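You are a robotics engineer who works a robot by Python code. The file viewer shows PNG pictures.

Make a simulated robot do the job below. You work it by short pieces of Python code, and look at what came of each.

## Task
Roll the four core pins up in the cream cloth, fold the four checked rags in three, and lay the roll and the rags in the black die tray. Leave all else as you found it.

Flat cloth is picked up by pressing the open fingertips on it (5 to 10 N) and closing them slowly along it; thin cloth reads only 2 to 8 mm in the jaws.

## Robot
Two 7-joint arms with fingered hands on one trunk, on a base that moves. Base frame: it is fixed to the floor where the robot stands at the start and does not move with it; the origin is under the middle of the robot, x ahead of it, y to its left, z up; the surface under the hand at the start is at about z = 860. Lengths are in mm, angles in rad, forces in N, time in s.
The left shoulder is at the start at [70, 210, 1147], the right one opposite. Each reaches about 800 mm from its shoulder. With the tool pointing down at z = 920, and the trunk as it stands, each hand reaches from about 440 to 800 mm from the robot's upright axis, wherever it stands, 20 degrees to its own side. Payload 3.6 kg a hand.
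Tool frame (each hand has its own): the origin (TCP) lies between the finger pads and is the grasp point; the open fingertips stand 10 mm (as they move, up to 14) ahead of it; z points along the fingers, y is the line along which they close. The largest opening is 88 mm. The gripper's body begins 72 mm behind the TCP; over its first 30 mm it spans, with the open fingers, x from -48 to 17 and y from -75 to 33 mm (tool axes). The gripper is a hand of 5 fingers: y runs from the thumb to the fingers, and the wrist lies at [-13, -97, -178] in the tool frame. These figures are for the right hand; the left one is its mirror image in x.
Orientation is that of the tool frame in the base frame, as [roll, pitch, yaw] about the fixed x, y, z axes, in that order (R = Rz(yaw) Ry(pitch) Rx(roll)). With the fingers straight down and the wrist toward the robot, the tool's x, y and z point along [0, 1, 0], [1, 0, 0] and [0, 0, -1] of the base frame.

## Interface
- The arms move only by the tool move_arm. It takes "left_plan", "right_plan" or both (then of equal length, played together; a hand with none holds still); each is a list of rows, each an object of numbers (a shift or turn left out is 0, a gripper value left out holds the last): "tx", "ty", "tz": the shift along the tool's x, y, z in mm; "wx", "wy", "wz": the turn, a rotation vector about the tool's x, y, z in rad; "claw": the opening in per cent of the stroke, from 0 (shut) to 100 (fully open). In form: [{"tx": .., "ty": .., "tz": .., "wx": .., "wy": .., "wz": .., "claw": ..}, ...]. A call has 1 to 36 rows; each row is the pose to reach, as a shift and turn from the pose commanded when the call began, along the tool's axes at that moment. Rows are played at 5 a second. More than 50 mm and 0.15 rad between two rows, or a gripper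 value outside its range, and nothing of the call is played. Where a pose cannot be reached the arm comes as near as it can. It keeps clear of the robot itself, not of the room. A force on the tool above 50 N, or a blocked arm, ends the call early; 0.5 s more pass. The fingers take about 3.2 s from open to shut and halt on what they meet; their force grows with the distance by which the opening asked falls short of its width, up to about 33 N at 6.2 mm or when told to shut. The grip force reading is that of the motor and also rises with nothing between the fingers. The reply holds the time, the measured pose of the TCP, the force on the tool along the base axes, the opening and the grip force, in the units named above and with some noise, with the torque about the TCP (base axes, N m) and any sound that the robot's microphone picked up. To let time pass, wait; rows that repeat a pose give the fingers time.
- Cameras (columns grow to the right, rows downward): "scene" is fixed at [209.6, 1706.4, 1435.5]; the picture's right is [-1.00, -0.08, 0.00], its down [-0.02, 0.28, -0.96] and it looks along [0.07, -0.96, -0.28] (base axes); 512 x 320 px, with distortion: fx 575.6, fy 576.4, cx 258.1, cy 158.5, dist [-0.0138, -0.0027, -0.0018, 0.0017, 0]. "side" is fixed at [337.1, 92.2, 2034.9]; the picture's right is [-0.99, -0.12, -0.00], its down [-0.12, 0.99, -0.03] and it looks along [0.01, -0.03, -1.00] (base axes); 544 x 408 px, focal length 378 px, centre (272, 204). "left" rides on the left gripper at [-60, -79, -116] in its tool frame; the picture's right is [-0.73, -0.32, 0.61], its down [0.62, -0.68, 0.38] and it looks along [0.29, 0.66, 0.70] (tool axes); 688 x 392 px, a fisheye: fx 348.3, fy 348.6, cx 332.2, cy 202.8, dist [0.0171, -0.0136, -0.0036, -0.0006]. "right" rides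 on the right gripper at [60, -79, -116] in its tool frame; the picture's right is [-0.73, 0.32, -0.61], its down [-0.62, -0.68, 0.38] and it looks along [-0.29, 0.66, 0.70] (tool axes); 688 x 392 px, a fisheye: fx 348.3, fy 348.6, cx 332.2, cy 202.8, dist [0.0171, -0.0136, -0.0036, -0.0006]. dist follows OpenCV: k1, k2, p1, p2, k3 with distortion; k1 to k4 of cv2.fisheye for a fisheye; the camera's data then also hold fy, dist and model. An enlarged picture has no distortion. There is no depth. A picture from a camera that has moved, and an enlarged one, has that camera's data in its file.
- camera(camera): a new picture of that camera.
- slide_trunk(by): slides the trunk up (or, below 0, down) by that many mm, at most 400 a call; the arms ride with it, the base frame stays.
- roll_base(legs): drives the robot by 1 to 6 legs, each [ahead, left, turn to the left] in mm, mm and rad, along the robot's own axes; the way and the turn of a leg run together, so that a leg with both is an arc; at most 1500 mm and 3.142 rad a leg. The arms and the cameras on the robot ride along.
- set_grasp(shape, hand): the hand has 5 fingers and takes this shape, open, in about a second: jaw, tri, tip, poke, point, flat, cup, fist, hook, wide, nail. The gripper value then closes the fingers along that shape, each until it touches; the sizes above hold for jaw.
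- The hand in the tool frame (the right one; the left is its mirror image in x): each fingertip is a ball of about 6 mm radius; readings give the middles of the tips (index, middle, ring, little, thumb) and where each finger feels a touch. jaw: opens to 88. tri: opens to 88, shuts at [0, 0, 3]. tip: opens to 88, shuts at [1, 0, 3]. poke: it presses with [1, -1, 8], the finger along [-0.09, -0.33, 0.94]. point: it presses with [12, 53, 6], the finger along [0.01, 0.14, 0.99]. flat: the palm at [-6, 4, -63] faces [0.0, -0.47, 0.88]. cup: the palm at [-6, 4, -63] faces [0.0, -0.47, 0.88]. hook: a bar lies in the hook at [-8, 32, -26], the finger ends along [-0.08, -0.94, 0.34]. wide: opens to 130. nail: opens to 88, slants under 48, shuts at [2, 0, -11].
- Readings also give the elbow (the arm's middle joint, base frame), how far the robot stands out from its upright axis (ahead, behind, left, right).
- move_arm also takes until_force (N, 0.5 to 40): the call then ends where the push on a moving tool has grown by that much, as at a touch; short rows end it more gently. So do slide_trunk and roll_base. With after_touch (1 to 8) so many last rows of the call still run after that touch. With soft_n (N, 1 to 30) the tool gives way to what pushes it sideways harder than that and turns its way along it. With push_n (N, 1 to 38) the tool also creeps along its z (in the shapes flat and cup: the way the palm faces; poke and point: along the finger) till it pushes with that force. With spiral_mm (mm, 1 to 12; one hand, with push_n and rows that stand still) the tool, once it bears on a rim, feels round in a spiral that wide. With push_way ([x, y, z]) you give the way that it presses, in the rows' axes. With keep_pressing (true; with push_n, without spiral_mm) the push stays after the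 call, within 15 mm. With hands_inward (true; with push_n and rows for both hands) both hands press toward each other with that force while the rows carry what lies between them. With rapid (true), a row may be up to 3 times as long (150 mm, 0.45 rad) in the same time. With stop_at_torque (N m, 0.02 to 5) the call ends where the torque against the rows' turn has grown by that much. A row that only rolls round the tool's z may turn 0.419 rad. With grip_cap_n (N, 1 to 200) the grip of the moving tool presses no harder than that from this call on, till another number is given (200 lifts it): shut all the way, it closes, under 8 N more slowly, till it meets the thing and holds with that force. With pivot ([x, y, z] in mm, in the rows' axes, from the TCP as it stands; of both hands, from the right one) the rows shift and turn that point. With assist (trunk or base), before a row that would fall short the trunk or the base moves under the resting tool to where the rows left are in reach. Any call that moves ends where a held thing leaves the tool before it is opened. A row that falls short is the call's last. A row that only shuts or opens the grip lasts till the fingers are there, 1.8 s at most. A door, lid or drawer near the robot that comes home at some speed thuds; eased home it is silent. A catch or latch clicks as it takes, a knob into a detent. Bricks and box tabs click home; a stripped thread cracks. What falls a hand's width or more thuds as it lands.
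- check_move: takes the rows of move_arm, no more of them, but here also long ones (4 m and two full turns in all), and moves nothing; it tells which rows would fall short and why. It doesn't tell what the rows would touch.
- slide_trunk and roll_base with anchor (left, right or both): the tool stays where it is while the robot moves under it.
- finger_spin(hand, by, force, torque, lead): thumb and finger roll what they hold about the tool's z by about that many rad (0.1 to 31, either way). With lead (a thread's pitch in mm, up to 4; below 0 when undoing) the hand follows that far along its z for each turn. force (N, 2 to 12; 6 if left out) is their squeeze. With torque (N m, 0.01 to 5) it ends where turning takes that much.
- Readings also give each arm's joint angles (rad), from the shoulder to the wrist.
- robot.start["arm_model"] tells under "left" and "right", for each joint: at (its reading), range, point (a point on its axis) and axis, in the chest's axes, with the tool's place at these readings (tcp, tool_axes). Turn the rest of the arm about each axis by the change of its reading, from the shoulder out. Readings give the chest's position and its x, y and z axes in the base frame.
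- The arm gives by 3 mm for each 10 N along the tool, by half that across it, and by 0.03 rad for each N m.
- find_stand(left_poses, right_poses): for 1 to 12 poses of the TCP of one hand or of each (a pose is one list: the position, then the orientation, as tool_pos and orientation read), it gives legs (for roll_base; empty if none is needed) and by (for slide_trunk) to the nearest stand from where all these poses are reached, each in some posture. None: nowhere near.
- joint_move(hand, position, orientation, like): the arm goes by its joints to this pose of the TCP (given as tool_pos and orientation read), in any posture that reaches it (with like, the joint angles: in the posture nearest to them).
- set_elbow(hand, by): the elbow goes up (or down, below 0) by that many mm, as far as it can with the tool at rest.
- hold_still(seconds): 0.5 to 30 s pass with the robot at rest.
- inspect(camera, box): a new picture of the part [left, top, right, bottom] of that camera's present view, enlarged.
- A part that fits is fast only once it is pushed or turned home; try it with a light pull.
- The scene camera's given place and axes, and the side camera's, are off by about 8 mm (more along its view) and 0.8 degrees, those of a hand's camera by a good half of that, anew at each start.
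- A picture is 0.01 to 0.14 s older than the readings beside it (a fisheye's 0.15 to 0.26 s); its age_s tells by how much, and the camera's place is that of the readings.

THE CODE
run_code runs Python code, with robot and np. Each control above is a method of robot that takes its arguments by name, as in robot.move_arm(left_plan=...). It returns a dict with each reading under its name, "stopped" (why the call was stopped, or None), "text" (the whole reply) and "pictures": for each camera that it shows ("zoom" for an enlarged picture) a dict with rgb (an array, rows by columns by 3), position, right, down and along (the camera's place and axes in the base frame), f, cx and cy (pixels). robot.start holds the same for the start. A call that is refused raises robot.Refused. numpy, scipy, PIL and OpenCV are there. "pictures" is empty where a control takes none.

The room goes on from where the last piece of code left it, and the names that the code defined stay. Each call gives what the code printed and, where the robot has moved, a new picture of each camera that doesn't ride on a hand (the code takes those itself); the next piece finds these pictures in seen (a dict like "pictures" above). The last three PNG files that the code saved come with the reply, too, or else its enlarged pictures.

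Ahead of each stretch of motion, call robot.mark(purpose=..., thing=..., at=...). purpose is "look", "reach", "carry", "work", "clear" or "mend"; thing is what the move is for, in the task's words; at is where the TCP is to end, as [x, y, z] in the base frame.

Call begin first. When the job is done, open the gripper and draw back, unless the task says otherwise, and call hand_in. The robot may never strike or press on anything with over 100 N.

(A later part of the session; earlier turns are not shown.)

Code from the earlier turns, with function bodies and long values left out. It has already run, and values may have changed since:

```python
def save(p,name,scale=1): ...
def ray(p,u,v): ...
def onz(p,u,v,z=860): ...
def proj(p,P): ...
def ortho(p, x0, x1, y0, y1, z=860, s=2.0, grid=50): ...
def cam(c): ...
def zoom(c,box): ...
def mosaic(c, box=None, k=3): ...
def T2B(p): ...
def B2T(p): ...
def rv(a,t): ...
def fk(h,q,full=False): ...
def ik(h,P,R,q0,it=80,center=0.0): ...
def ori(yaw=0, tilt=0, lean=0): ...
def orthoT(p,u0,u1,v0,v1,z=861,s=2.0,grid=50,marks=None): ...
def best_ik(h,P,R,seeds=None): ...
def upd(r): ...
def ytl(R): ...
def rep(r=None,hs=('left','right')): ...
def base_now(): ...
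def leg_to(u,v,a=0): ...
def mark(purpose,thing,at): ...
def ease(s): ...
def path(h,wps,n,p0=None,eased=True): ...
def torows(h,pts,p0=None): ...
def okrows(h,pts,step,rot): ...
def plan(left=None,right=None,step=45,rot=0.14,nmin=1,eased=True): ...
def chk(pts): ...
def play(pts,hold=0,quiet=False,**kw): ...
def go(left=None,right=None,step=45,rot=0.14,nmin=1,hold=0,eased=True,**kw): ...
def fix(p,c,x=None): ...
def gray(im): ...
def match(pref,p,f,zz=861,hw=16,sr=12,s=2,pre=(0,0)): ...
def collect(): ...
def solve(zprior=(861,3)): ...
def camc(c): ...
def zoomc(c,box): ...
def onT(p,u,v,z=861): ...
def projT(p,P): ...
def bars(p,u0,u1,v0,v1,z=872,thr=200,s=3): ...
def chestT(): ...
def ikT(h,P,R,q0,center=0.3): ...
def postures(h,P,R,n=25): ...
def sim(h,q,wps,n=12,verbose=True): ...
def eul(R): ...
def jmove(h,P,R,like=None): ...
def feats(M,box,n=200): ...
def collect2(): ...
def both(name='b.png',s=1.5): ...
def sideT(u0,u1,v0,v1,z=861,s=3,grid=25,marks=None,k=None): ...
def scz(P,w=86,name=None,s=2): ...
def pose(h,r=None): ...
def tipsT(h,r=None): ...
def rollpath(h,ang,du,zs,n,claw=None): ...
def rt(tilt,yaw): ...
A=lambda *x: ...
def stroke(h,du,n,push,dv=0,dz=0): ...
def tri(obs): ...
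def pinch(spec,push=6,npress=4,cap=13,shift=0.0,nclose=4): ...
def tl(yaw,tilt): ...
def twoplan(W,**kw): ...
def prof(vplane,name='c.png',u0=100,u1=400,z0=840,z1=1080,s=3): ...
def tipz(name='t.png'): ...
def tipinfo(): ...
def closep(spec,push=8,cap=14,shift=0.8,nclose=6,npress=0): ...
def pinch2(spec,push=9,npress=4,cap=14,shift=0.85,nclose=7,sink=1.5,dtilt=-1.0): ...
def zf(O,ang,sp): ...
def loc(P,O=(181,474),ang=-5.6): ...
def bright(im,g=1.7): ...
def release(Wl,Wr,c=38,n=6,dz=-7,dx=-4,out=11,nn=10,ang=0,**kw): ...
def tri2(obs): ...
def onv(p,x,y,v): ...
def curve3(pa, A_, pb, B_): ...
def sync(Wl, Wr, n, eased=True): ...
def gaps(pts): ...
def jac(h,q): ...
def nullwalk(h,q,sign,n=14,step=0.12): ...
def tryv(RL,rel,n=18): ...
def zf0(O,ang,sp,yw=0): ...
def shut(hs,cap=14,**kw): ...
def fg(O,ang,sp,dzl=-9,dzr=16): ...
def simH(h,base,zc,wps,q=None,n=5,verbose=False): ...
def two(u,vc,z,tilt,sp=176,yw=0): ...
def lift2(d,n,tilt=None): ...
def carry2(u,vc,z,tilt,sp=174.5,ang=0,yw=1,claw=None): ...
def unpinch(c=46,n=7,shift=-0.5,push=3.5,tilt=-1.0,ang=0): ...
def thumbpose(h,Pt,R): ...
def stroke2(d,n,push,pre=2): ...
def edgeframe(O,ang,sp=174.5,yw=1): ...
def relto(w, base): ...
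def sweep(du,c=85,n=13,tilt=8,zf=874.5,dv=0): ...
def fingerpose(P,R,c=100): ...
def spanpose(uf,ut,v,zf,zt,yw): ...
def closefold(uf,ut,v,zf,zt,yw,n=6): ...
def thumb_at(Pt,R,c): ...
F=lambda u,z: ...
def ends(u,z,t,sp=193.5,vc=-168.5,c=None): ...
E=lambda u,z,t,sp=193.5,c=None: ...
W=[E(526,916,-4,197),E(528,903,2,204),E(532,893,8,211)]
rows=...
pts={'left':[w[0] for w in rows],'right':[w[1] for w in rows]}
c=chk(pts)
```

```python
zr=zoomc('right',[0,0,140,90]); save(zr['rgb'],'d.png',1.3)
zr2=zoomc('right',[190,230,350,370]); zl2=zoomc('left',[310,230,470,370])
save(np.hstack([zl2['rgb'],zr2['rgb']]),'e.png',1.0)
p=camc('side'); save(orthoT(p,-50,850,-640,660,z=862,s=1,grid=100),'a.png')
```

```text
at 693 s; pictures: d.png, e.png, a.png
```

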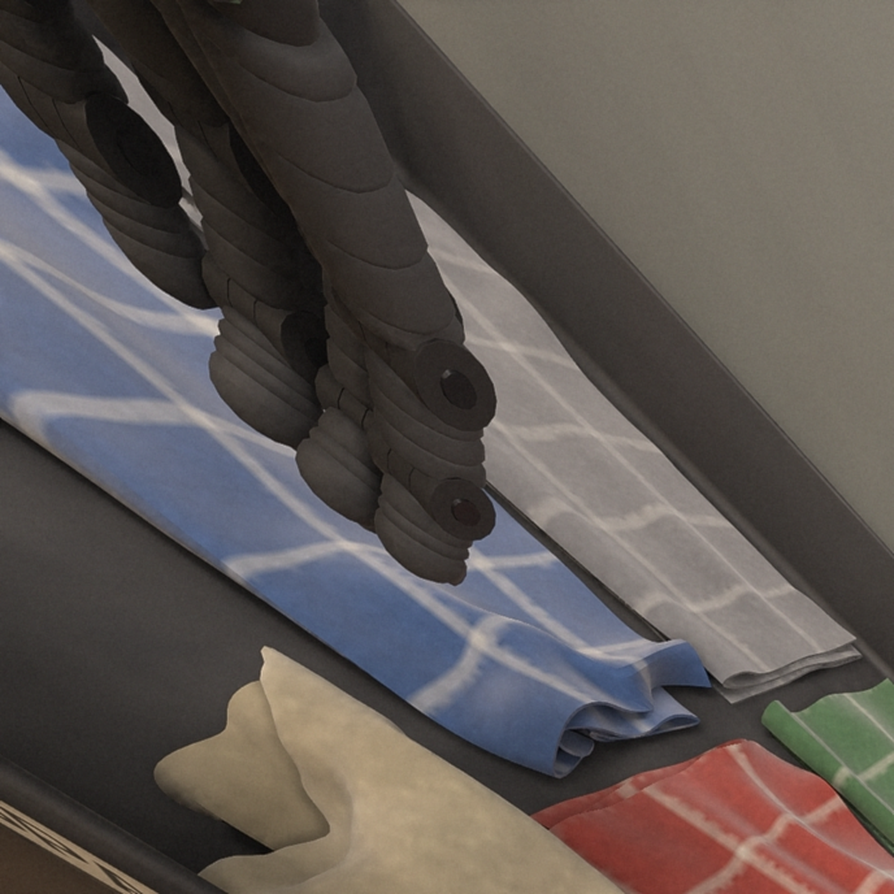

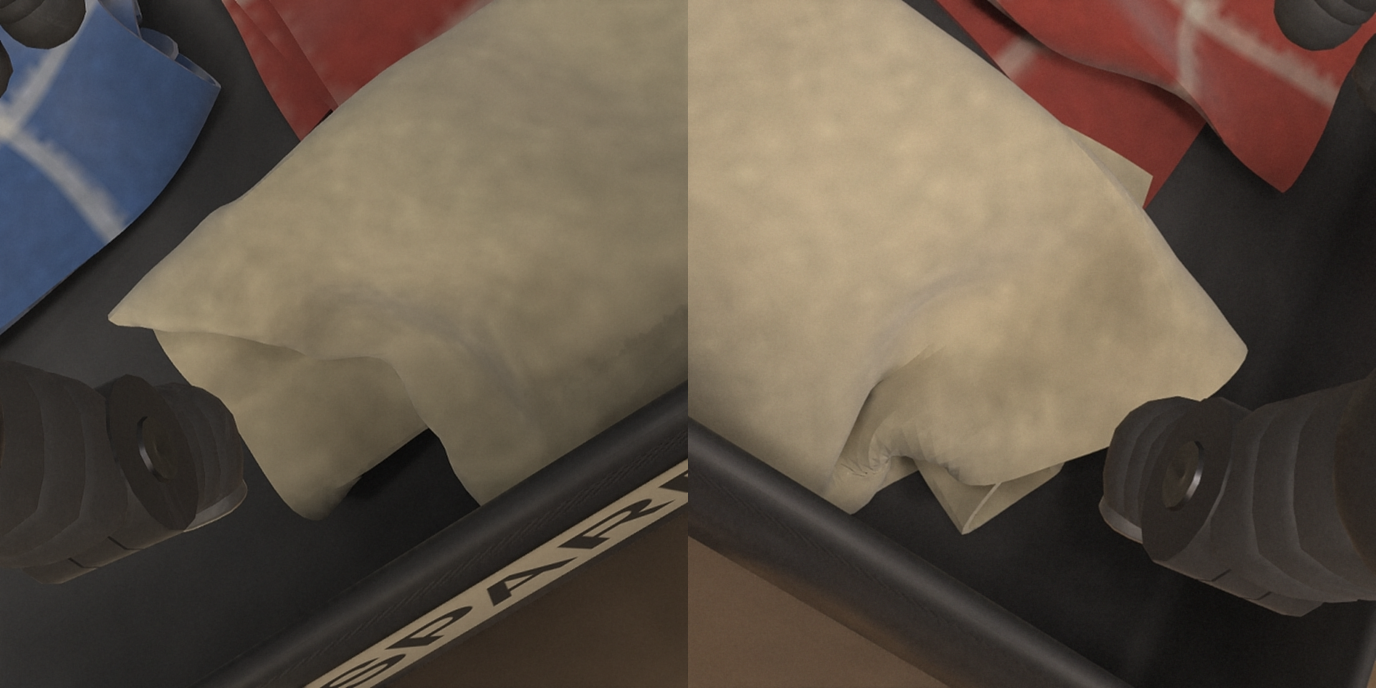

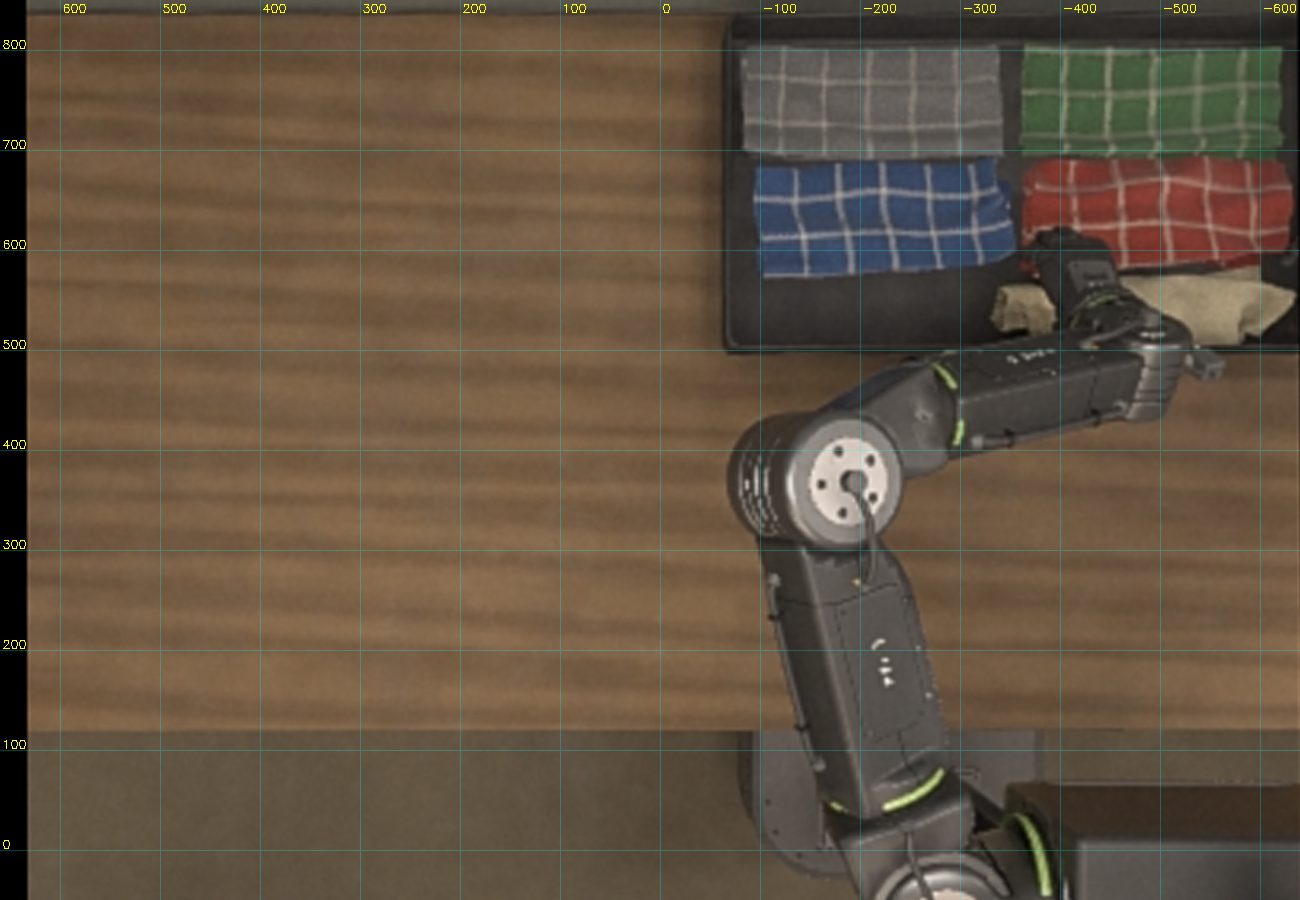

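```python
mark('clear','roll of core pins',(320,-467,1005))
W=[E(530,990,2,218,78),E(505,1005,0,222,100)]
pts=sync([w[0] for w in W],[w[1] for w in W],6); c=chk(pts)
if 'every row' in c['text']:
    play(pts,quiet=True,grip_cap_n=200)
    r=upd(robot.roll_base(legs=[[-185,0,0]])); rep(r); print(base_now())
    save(sideT(470,840,-640,-40,z=874,s=2,grid=50),'a.png')
    prof(-340,name='c.png',u0=470,u1=840,z0=830,z1=990,s=3)
    p=camc('side'); save(orthoT(p,-50,850,-640,660,z=862,s=1,grid=100),'e.png')
```

```text
check: every row is in reach
left fingertips at the last pose, as now bent (base frame): [[573.0, -296.0, 1002.0], [572.0, -282.0, 1001.0], [570.0, -268.0, 1004.0], [570.0, -255.0, 1015.0], [512.0, -298.0, 1002.0]]
right fingertips at the last pose, as now bent (base frame): [[597.0, -507.0, 1002.0], [599.0, -521.0, 1002.0], [601.0, -534.0, 1005.0], [605.0, -547.0, 1015.0], [538.0, -518.0, 1003.0]]
t 696.9 stopped: None
  left [ 318.4 -354.9 1006.8] ytl [-0.3 -0.1  0.2] F [ 0.2 -0.1 -0.4] w 82.2 gf 0.0 q [1.9, 0.43, -1.97, 1.98, 1.06, -1.23, 1.7]
  right [ 318.5 -576.7 1006.4] ytl [0.  0.1 0. ] F [0.1 0.5 0.8] w 81.9 gf 0.0 q [1.95, 0.95, -2.07, 2.14, 1.0, -1.09, 1.37]
  | stops so far: 1
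(np.float64(-185.41448499529798), np.float64(-383.62544070216256), np.float64(-0.00466474674592432))
at 700 s; pictures: scene, side, a.png, c.png, e.png
```

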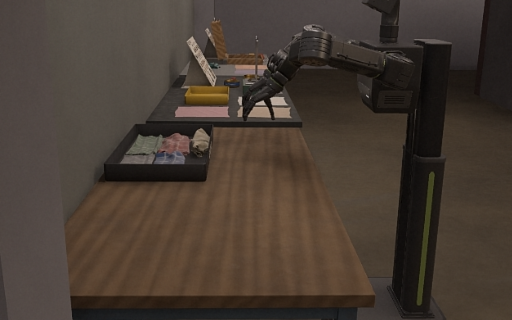

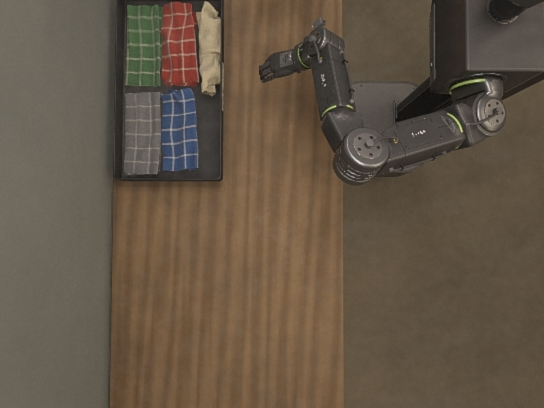

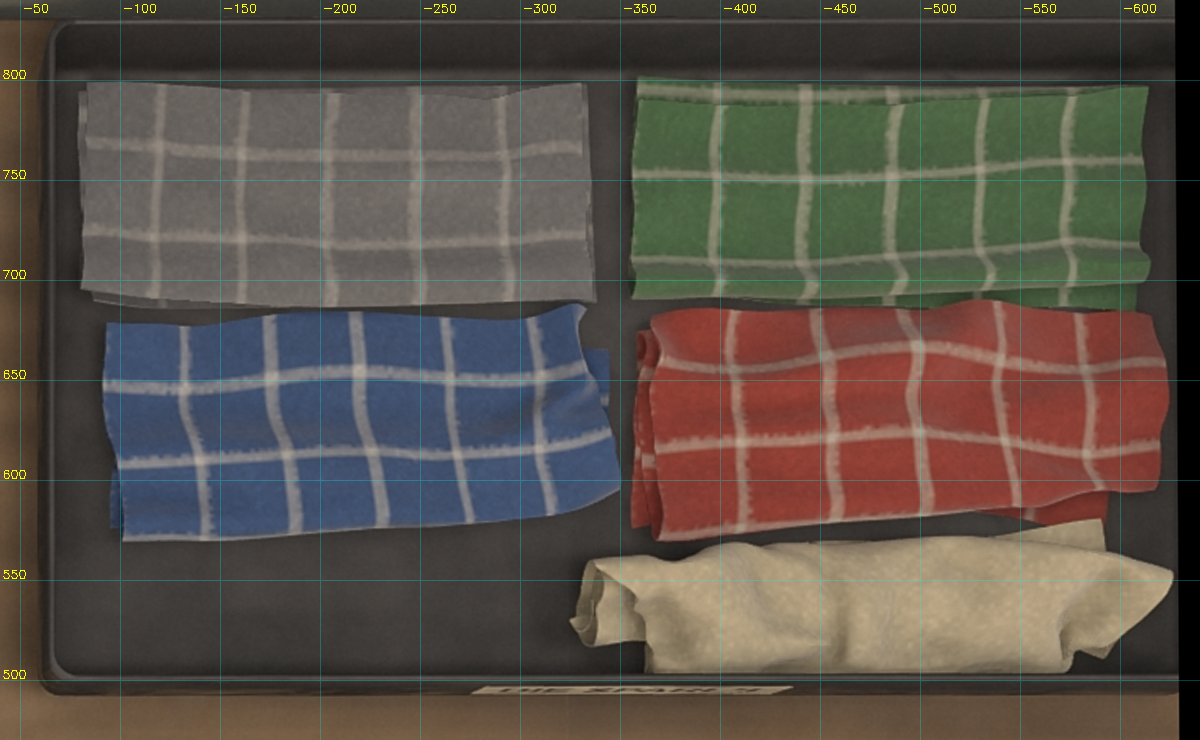

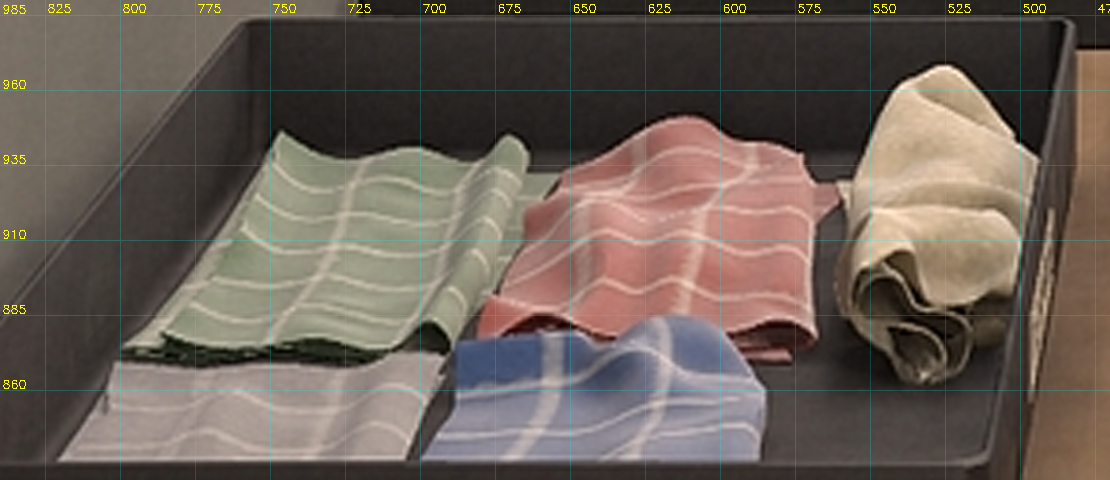

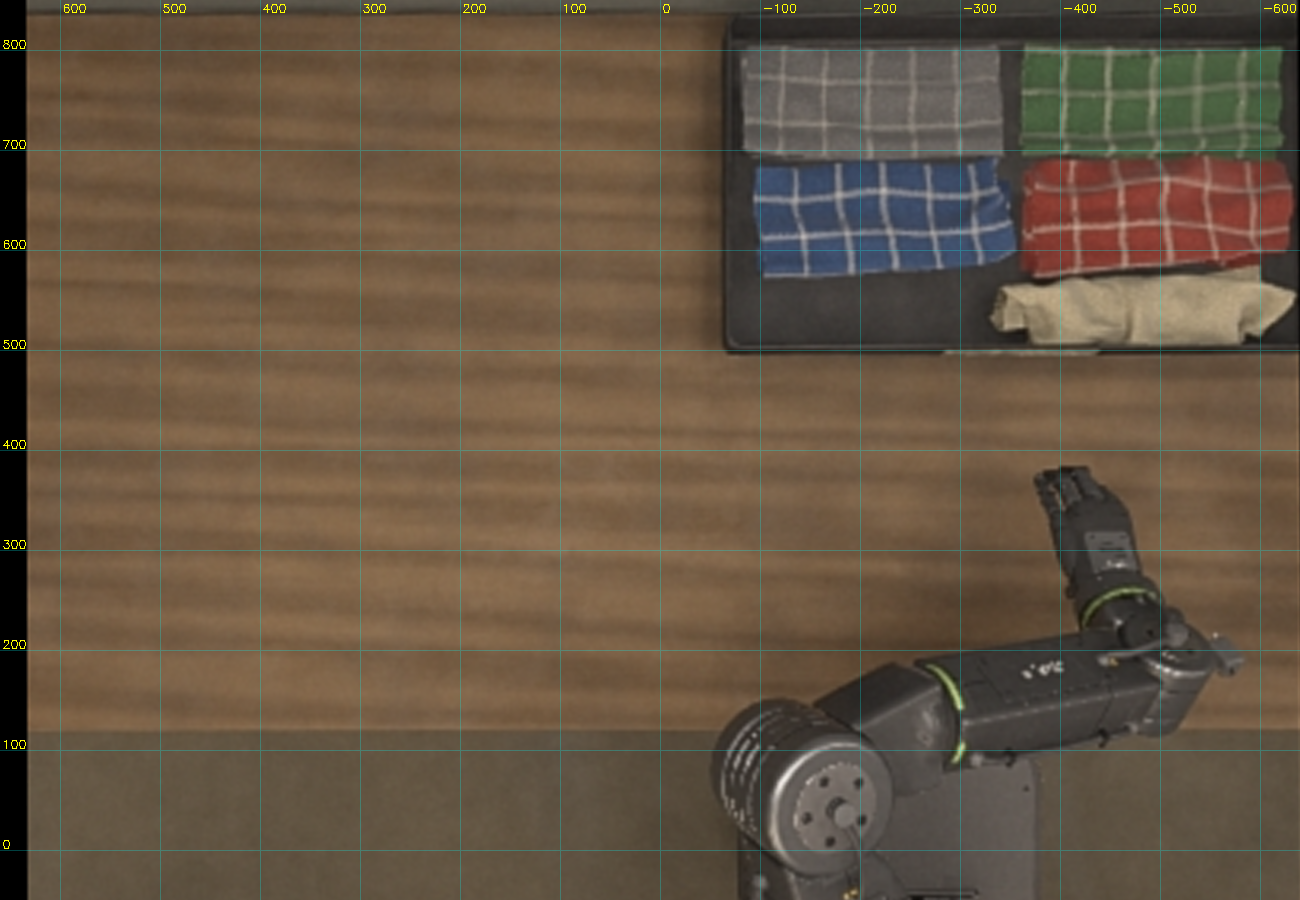

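Request:
hand_in()

```text
Handed in.
```

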